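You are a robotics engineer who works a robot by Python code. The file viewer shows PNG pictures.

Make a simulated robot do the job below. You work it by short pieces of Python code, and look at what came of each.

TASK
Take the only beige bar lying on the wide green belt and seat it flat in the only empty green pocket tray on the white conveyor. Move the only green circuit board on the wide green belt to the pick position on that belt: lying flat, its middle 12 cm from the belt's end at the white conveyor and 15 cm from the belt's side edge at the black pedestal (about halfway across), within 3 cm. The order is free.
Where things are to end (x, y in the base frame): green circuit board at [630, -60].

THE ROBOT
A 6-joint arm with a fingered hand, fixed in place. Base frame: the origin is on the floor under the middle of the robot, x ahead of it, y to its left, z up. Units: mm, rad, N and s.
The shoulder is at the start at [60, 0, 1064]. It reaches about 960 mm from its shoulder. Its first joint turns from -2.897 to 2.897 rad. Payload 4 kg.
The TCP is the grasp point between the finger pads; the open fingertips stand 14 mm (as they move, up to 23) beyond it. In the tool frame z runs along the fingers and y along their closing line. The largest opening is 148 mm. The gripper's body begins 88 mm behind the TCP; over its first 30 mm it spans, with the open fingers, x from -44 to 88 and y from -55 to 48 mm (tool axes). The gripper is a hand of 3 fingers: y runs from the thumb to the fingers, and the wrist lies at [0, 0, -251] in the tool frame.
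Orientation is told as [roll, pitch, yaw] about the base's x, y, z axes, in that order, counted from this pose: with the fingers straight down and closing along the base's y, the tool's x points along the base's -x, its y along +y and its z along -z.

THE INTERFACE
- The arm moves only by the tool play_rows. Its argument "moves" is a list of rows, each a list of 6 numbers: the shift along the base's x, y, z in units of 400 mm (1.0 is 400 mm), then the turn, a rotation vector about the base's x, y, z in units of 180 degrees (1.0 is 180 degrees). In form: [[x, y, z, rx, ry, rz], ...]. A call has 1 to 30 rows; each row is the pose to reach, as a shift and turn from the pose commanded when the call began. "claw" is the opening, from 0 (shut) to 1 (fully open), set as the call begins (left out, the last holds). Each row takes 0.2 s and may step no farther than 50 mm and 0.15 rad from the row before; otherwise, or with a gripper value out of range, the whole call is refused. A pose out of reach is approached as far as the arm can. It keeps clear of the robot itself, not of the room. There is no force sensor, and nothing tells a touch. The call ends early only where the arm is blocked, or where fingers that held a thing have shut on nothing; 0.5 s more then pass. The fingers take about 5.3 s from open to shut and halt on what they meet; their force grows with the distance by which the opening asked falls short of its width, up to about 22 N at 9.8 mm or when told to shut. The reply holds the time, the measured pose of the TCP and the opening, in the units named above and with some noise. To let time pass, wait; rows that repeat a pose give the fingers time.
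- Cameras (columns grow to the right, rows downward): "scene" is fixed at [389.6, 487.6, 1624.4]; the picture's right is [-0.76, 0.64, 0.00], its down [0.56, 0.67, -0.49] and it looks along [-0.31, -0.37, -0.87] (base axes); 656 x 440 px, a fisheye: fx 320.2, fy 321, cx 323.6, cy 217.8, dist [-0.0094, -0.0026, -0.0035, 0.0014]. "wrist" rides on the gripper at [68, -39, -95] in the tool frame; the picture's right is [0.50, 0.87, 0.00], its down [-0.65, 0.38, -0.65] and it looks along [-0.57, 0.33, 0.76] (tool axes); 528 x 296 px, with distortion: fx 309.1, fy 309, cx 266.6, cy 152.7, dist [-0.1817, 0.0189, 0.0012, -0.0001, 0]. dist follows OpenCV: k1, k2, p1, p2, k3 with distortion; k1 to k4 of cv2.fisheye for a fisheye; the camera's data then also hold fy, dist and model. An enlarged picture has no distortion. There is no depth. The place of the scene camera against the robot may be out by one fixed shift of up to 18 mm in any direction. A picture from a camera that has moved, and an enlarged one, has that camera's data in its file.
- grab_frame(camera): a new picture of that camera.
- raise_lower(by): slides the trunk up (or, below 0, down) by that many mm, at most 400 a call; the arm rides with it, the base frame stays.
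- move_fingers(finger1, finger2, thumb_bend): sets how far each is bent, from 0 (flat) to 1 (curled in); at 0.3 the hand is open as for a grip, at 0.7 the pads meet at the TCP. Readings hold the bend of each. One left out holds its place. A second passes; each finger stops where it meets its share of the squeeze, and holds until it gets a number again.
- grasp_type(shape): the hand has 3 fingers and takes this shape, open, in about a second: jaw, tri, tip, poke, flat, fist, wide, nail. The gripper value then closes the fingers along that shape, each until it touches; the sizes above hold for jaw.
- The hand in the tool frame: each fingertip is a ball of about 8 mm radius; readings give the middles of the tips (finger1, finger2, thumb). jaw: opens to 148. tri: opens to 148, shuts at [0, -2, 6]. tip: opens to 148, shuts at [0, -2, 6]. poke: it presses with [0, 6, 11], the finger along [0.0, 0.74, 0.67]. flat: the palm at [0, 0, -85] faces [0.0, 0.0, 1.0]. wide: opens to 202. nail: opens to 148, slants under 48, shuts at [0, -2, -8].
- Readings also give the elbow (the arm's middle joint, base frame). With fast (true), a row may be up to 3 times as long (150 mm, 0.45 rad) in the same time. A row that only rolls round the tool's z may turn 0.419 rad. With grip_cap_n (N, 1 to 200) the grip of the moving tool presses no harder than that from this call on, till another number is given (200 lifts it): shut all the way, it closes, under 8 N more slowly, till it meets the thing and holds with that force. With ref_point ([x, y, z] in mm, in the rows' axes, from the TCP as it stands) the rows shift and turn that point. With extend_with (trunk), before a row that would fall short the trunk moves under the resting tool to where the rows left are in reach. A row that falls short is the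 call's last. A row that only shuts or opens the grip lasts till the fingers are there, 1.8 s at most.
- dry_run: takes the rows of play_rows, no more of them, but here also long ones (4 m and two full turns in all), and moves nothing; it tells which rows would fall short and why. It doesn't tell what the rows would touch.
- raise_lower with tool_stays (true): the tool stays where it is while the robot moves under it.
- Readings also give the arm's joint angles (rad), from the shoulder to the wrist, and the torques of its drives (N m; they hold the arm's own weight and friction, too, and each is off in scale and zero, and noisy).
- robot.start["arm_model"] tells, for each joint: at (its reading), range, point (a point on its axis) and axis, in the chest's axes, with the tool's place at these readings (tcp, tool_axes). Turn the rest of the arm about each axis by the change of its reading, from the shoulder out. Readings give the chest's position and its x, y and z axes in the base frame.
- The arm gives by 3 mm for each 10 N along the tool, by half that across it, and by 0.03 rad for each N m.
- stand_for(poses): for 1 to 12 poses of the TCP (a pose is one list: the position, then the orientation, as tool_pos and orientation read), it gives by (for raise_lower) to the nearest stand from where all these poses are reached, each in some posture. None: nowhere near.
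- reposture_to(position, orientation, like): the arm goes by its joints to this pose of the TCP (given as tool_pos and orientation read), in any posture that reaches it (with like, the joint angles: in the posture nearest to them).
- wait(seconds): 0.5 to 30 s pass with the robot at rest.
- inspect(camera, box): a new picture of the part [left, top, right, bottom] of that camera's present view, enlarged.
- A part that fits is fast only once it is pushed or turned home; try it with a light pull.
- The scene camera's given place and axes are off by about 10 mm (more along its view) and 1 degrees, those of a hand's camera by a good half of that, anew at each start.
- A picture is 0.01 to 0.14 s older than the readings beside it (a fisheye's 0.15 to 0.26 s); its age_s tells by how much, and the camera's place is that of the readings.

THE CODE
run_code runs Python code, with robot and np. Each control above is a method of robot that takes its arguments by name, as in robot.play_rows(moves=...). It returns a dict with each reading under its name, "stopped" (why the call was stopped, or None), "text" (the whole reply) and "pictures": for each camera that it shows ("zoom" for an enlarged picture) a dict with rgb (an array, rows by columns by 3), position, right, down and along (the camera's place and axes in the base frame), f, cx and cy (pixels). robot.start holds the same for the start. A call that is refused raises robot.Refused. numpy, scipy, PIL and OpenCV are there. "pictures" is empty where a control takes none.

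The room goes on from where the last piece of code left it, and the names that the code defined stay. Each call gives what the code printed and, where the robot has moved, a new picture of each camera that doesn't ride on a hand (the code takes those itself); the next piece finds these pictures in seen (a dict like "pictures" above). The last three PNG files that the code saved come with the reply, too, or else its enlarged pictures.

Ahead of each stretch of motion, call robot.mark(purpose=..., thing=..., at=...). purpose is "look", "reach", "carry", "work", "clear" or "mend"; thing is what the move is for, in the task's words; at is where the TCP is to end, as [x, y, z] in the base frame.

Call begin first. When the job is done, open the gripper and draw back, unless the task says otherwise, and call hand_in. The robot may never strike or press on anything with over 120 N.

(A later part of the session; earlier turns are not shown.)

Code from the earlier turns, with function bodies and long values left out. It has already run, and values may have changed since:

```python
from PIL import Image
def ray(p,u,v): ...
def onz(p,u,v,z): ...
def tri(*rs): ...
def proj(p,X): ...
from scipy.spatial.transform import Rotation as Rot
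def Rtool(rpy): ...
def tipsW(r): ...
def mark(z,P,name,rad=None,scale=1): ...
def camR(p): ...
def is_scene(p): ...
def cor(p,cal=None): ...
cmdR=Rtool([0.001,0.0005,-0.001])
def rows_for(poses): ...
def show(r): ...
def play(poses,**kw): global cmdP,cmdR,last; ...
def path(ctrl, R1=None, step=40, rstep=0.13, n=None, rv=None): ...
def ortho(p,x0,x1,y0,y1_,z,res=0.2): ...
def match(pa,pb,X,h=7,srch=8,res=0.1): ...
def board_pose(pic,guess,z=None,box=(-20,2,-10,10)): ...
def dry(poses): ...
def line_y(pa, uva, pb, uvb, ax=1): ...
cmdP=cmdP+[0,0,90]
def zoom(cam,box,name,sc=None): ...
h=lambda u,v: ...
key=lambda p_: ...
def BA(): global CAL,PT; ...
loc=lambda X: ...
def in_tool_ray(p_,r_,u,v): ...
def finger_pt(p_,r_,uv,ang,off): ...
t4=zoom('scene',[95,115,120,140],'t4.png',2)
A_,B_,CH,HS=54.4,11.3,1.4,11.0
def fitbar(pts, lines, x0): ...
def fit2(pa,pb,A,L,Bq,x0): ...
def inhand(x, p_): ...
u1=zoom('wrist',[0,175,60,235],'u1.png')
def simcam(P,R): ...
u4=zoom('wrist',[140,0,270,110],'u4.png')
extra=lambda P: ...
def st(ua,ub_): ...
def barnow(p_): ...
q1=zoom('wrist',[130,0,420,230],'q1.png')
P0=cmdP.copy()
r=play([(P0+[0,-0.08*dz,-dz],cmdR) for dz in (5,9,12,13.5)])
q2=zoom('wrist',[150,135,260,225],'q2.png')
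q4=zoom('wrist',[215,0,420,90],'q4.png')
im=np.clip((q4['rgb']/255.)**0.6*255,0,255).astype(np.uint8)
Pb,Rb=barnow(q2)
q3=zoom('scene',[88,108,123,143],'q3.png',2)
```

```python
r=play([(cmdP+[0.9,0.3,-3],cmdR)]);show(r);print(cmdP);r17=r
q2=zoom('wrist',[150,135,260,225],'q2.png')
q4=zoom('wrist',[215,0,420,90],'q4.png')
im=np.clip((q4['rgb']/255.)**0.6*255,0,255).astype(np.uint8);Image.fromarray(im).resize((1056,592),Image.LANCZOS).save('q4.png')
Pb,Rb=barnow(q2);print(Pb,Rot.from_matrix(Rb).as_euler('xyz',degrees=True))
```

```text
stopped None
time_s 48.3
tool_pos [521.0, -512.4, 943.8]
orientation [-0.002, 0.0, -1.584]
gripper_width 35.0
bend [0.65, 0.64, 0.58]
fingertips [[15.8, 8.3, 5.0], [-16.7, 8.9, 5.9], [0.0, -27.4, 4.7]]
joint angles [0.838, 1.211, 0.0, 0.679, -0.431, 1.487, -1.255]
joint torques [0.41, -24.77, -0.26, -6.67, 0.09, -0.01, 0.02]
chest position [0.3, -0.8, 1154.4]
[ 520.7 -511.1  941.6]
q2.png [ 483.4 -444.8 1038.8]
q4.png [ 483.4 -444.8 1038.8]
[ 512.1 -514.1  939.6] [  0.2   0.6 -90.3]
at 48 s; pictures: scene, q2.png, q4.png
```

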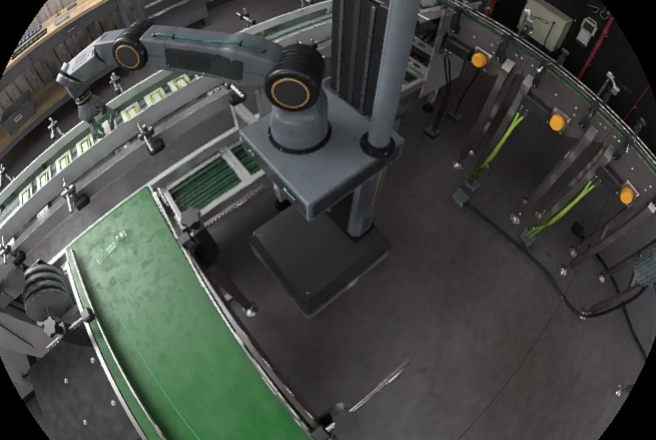

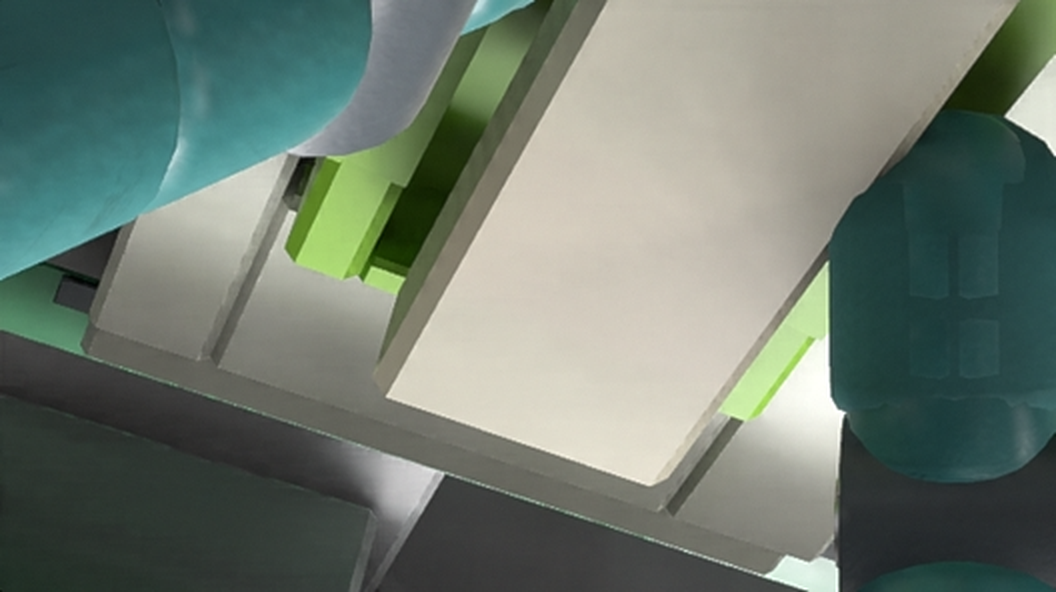

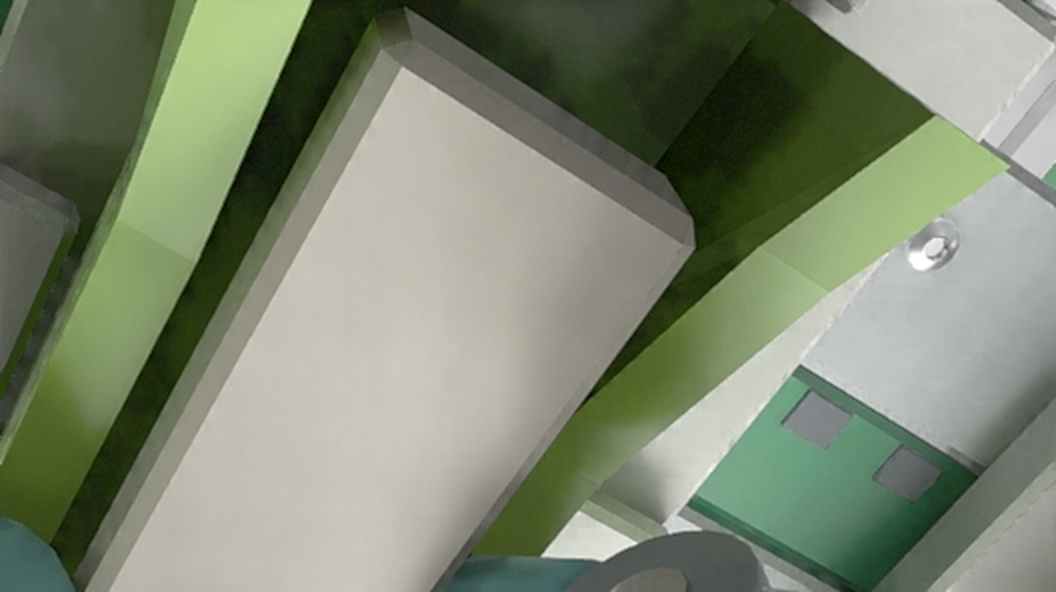

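```python
print('posts',onz(cor(q2),*h(295,263),921.8),onz(cor(q2),*h(746,421),921.8),'endwall',onz(cor(q2),*h(388,272),919.8),np.array([Pb+Rb@m for m in [(A_+CH,0,-12),(-33,0,-12)]]))
robot.mark(purpose='clear',thing='beige bar',at=[521,-512,944])
r=play([(cmdP,cmdR)],claw=0.29);show(r);r18=r
q1=zoom('wrist',[130,0,420,230],'q1.png')
q3=zoom('scene',[88,108,123,143],'q3.png',2)
```

```text
posts [ 491.1 -576.   921.8] [ 533.9 -576.2  921.8] endwall [ 498.7 -575.4  919.8] [[ 511.8 -569.8  927. ]
 [ 512.3 -481.   928. ]]
stopped None
time_s 49.6
tool_pos [520.6, -512.5, 943.4]
orientation [-0.002, 0.002, -1.584]
gripper_width 38.7
bend [0.64, 0.62, 0.58]
fingertips [[18.1, 10.8, 4.7], [-21.0, 11.7, 5.2], [-0.7, -28.2, 6.0]]
joint angles [0.838, 1.211, 0.0, 0.679, -0.431, 1.487, -1.255]
joint torques [-0.03, -25.54, -0.28, -6.34, 0.2, 0.17, 0.04]
chest position [0.2, -0.9, 1154.4]
q1.png [ 483.1 -445.  1038.4]
q3.png [ 389.6  487.6 1624.4]
at 50 s; pictures: scene, q1.png, q3.png
```

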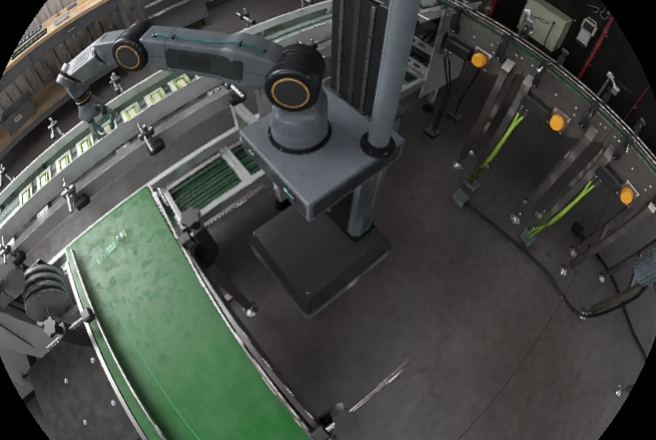

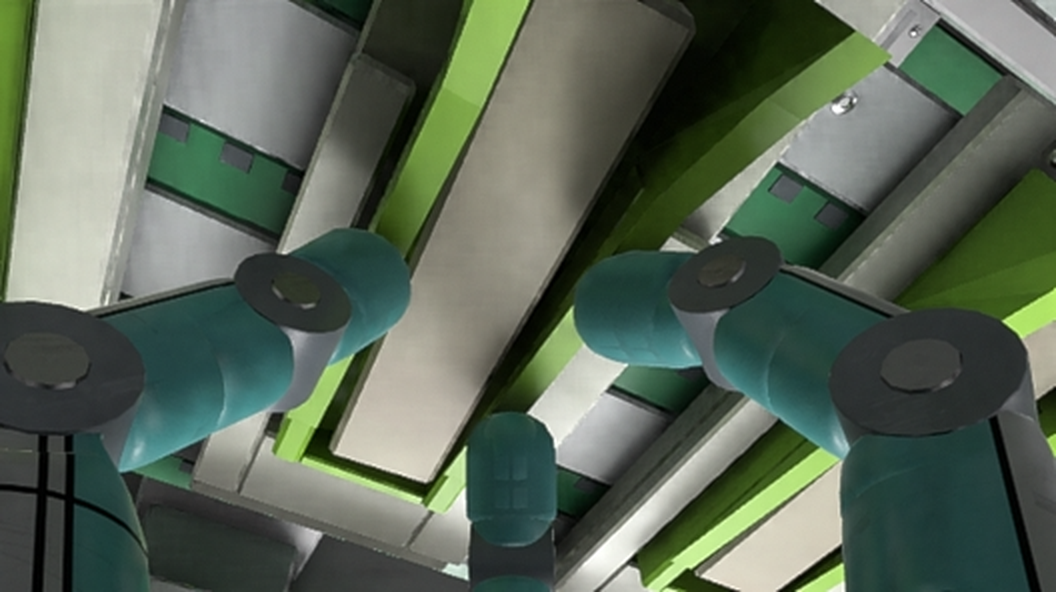

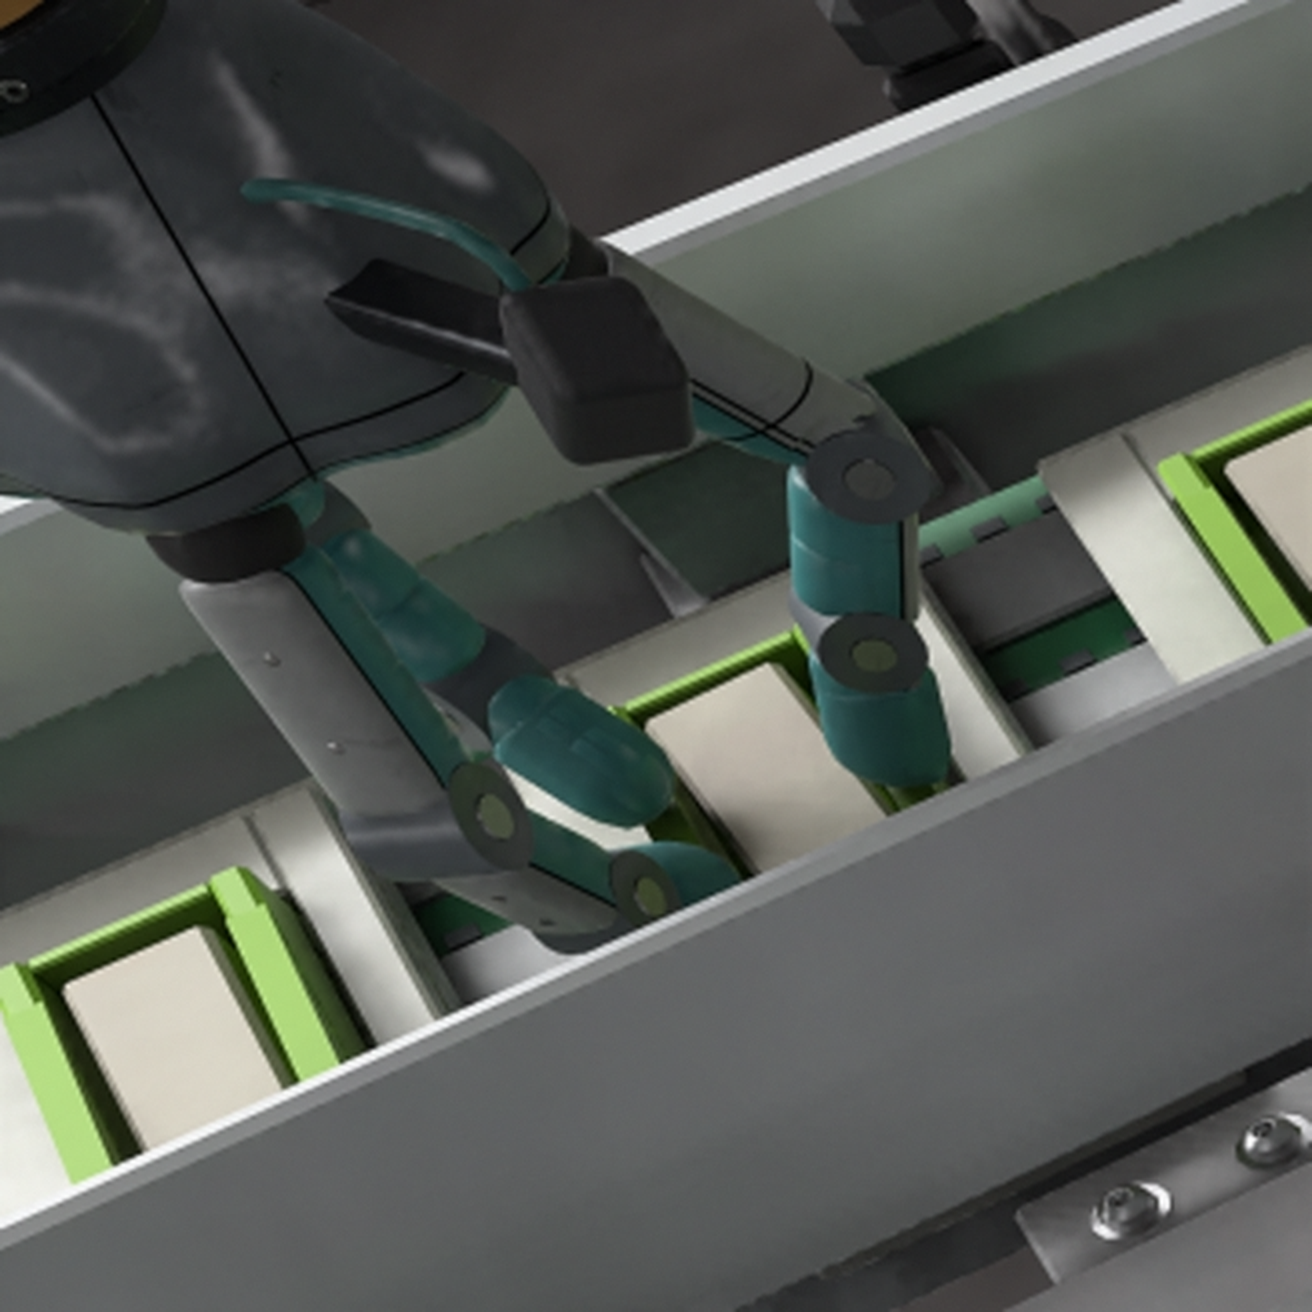

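```python
a,b,c=A_,B_,CH
x=fitbar([(q1,h(334,454),(a,-b,0)),(q1,h(429,483),(a,b,0)),(q1,h(689,30),(-a,b,0))],[(q1,h(430,240),(-b,0)),(q1,h(531,2),(-b,0))][:1],[512,-514,922,0,0,-90])
q5=zoom('wrist',[255,0,365,55],'q5.png')
q6=zoom('wrist',[170,170,260,215],'q6.png')
```

```text
bar [511.86, -511.56, 923.31, -0.08, -0.04, -86.34] rms 0.4
q5.png [ 483.1 -445.  1038.4]
q6.png [ 483.1 -445.  1038.4]
at 50 s; pictures: q5.png, q6.png
```

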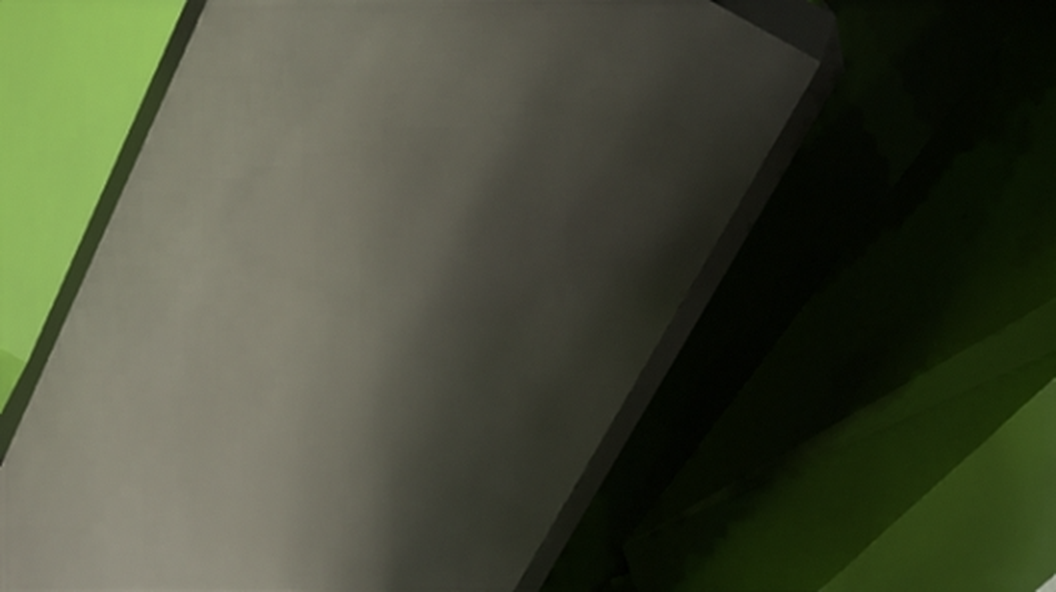

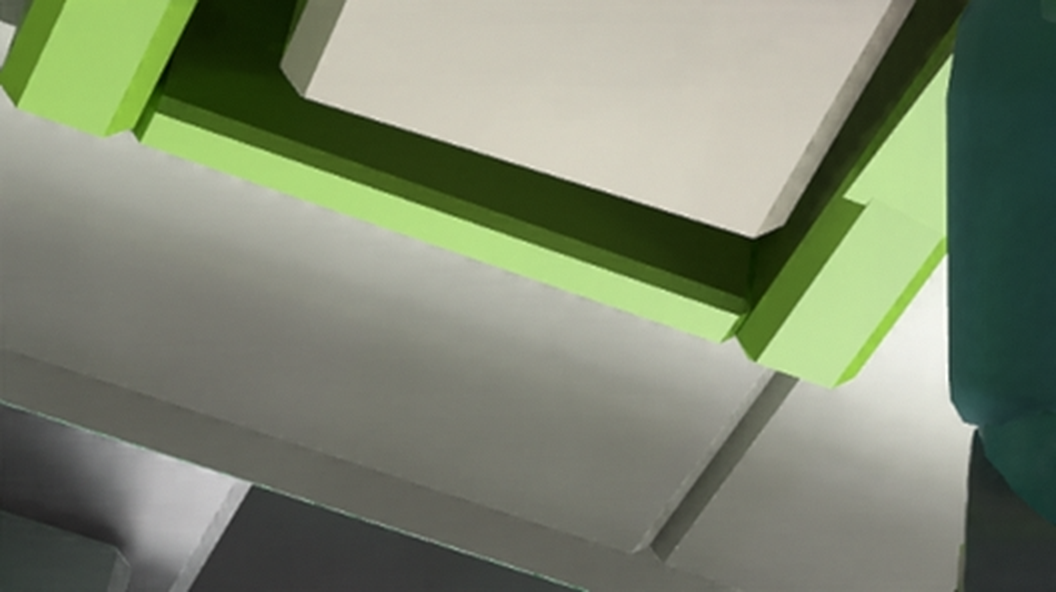

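```python
x=fitbar([(q6,h(302,96),(a,-b,0)),(q6,h(755,238),(a,b,0)),(q6,h(280,67),(a,-b-c,-c)),(q5,h(821,62),(-a,b,0))],[(q5,h(206,0),(-b,0)),(q5,h(0,467),(-b,0)),(q5,h(513,591),(b,0))],x)
E=np.array([440,-330,1130.])
robot.mark(purpose='clear',thing='beige bar',at=[440,-330,1130])
ps=path([cmdP+[0,0,95],cmdP+[-10,15,150],E],step=35);dry(ps)
r=play(ps,claw=1.0);show(r)
f1=zoom('scene',[88,108,128,143],'f1.png',2)
f2=zoom('scene',[60,175,180,295],'f2.png')
wf=robot.grab_frame(camera='wrist')['pictures']['wrist']
Image.fromarray(wf['rgb']).resize((1056,592),Image.LANCZOS).save('w.png')
```

```text
bar [511.72, -511.45, 923.67, 0.18, 0.03, -86.46] rms 0.3
every row is in reach
fingertips at the last pose, as now bent (base frame): [[451.0, -312.0, 1127.0], [451.0, -351.0, 1126.0], [411.0, -329.0, 1125.0]]
--
stopped None
time_s 52.4
tool_pos [440.5, -329.5, 1131.1]
orientation [0.0, 0.0, -1.584]
gripper_width 146.1
bend [0.3, 0.3, 0.31]
fingertips [[70.8, 40.5, 5.8], [-70.7, 40.9, 5.7], [0.2, -81.7, 4.7]]
joint angles [0.714, 0.457, 0.0, 1.581, -0.365, 1.299, -1.061]
joint torques [0.76, -16.63, -0.24, -6.87, -0.05, 0.16, 0.0]
chest position [0.0, -0.4, 1154.3]
f1.png [ 389.6  487.6 1624.4]
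f2.png [ 389.6  487.6 1624.4]
at 52 s; pictures: scene, f1.png, f2.png, w.png
```

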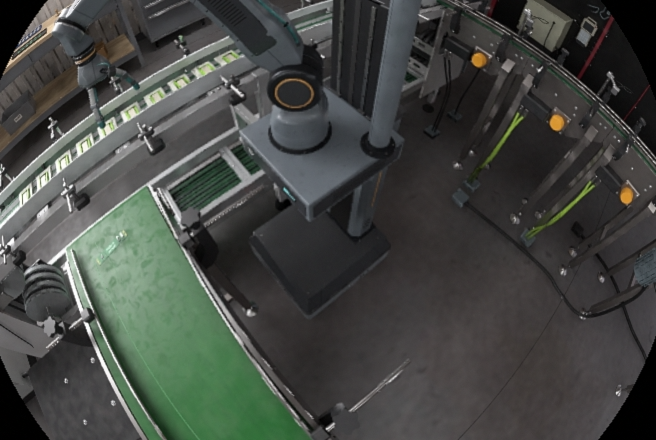

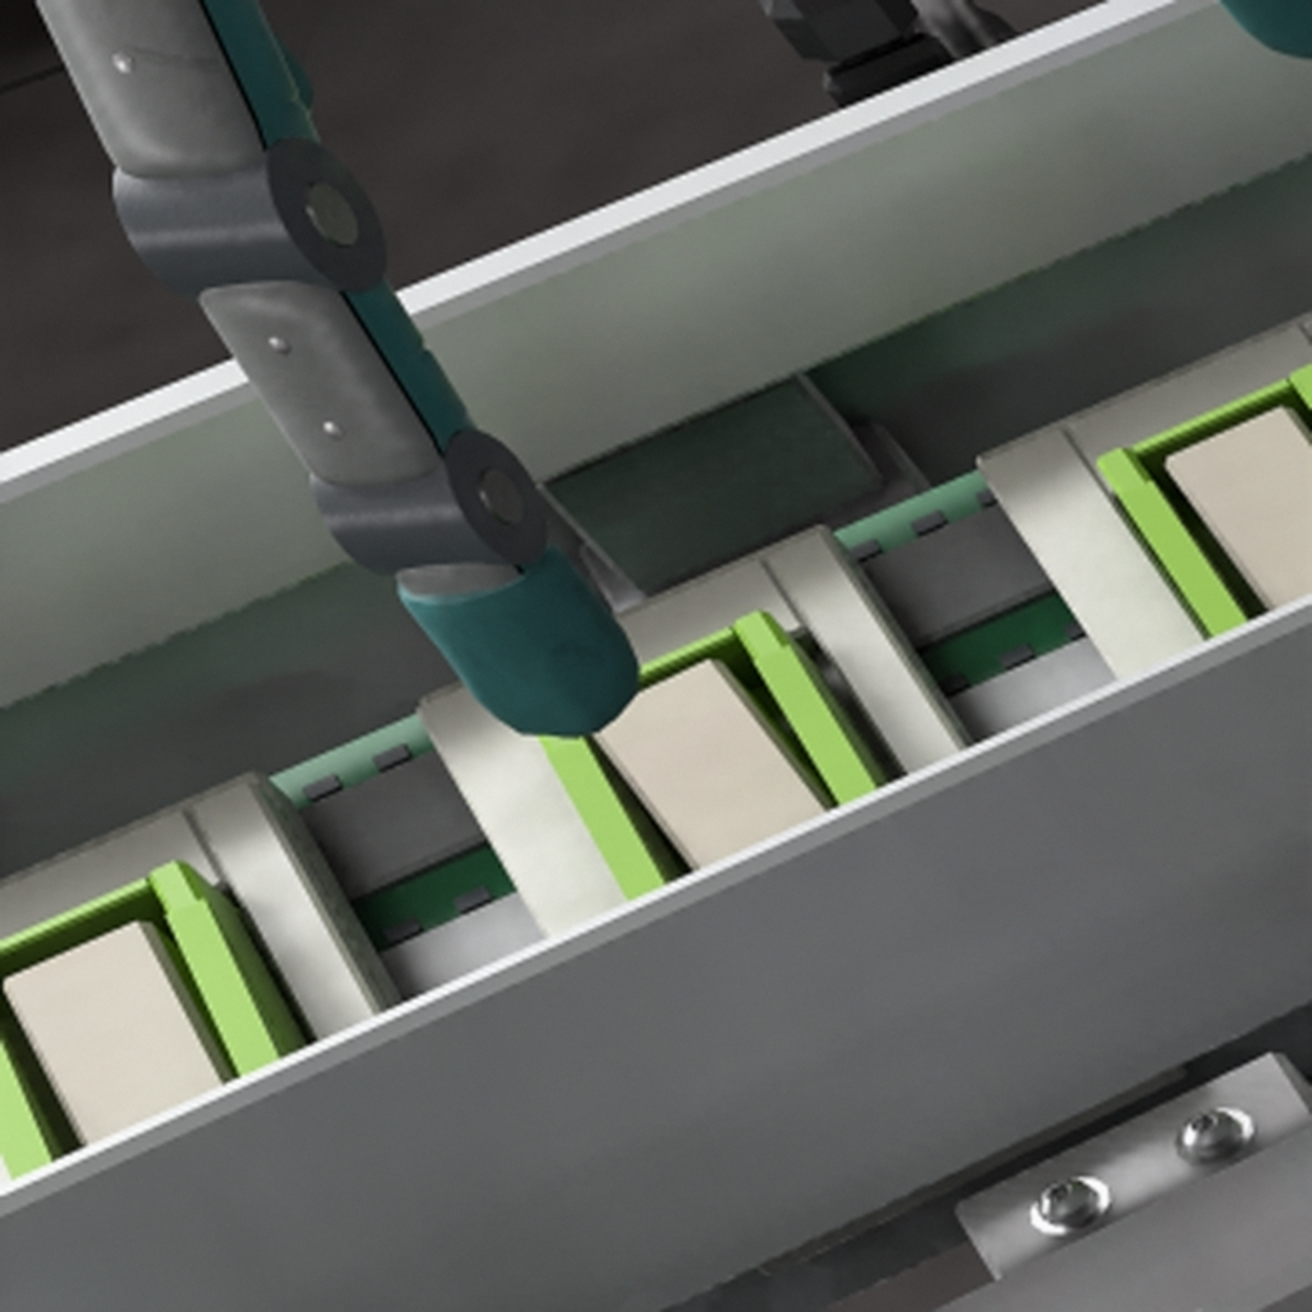

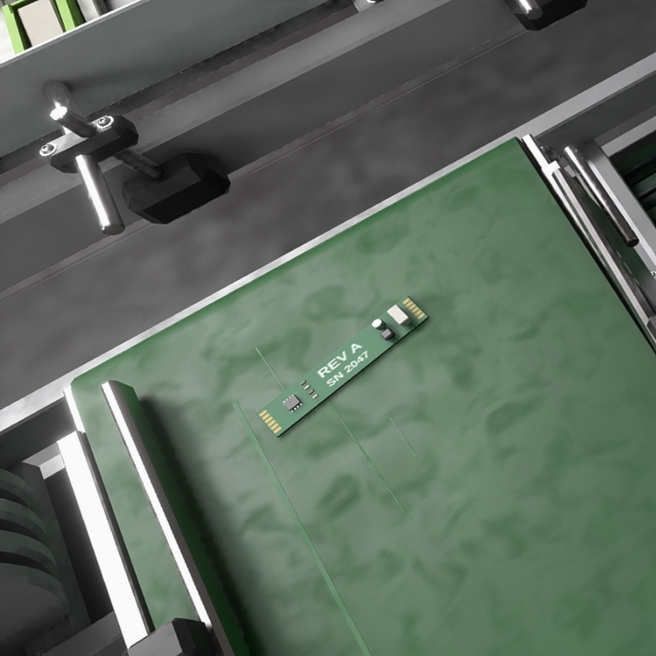

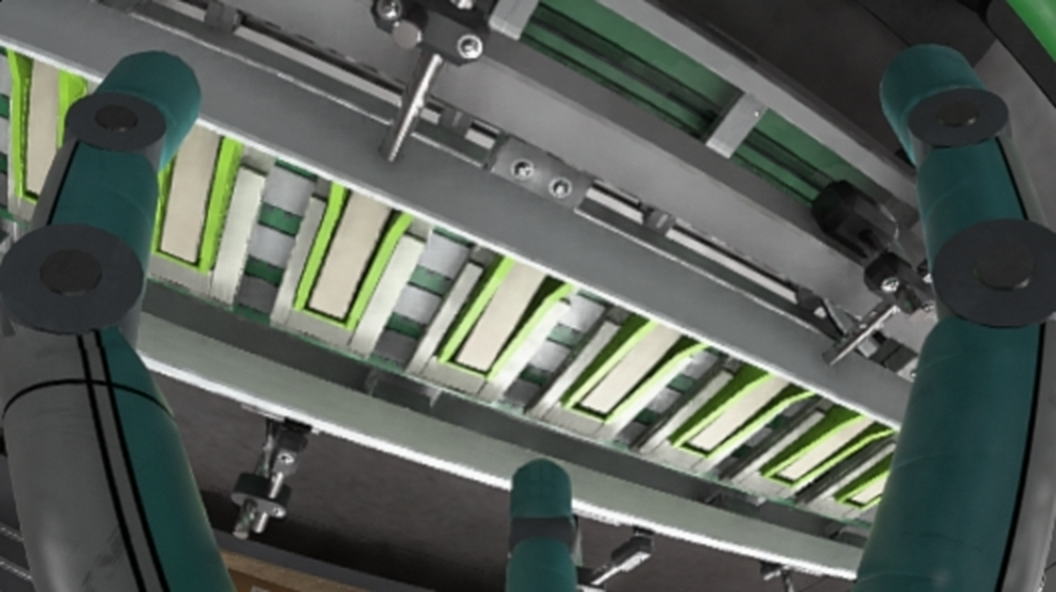

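```python
Cb=np.array([onz(cor(f2),*uv,941) for uv in [(408,295),(428,316),(279,436),(257,413)]]);print('board',Cb.mean(0))
print('belt corners',onz(cor(f2),70,383,939),onz(cor(f2),516,137,939))
f3=zoom('wrist',[140,85,310,205],'f3.png',3)
print('bar far corner',tri(ray(cor(q6),*h(302,96)),ray(cor(f1),*h(711,660))))
```

```text
board [628.5 -60.5 941. ]
belt corners [ 773.4 -162.5  939. ] [ 465.5 -164.8  939. ]
f3.png [ 402.5 -259.4 1225.6]
bar far corner (array([ 504. , -571.1,  919. ]), [np.float64(0.5891753992955571), np.float64(0.5891753992955233)])
at 52 s; pictures: f3.png
```

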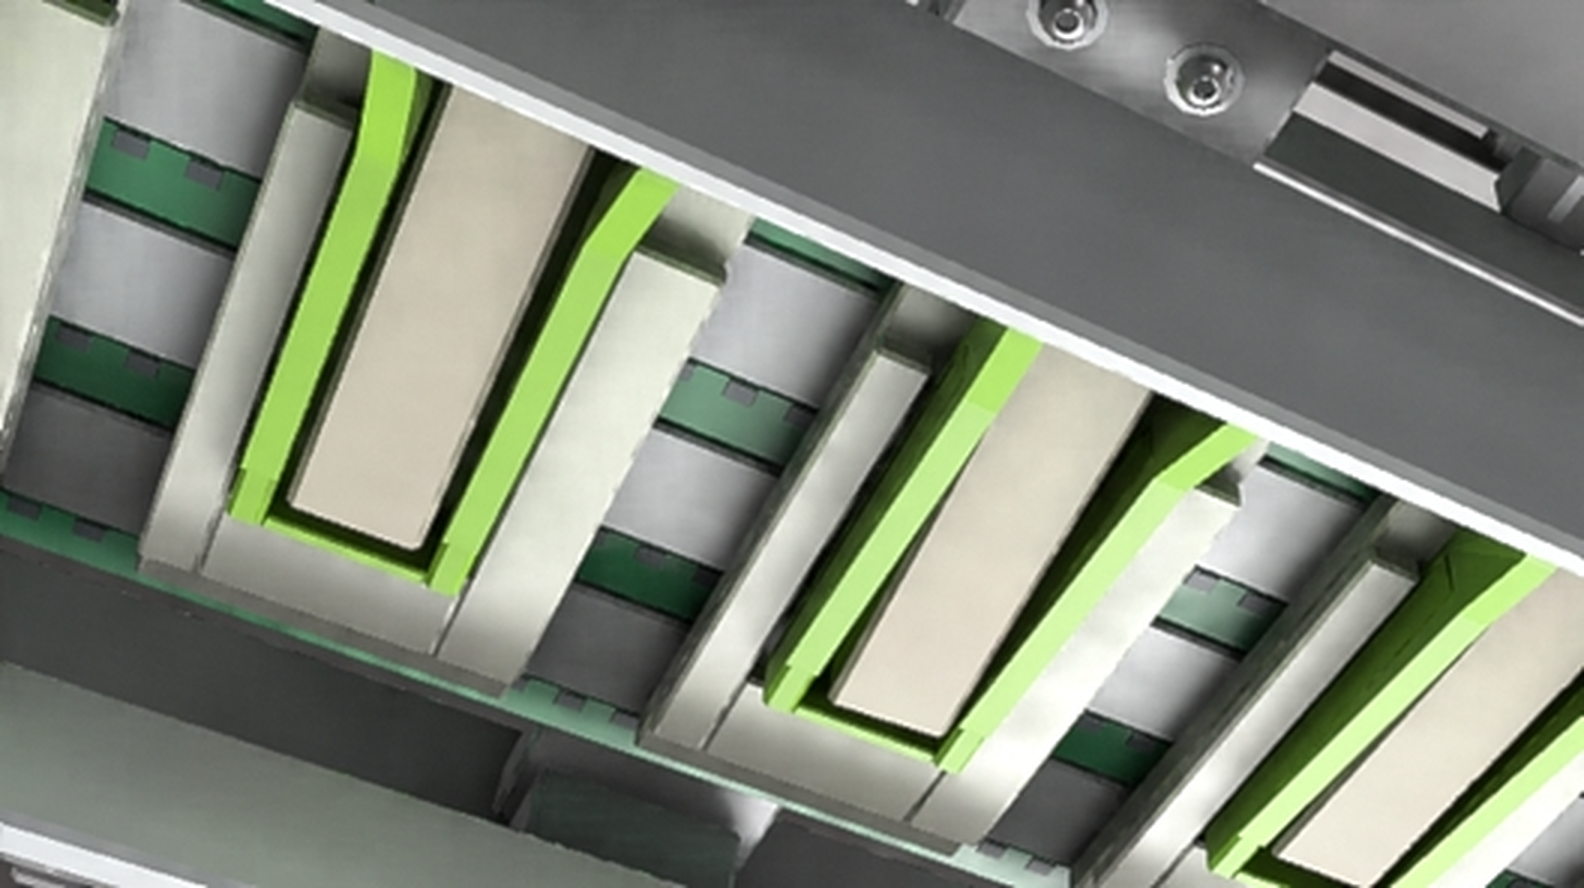

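Request:
hand_in()

```text
Handed in.
```

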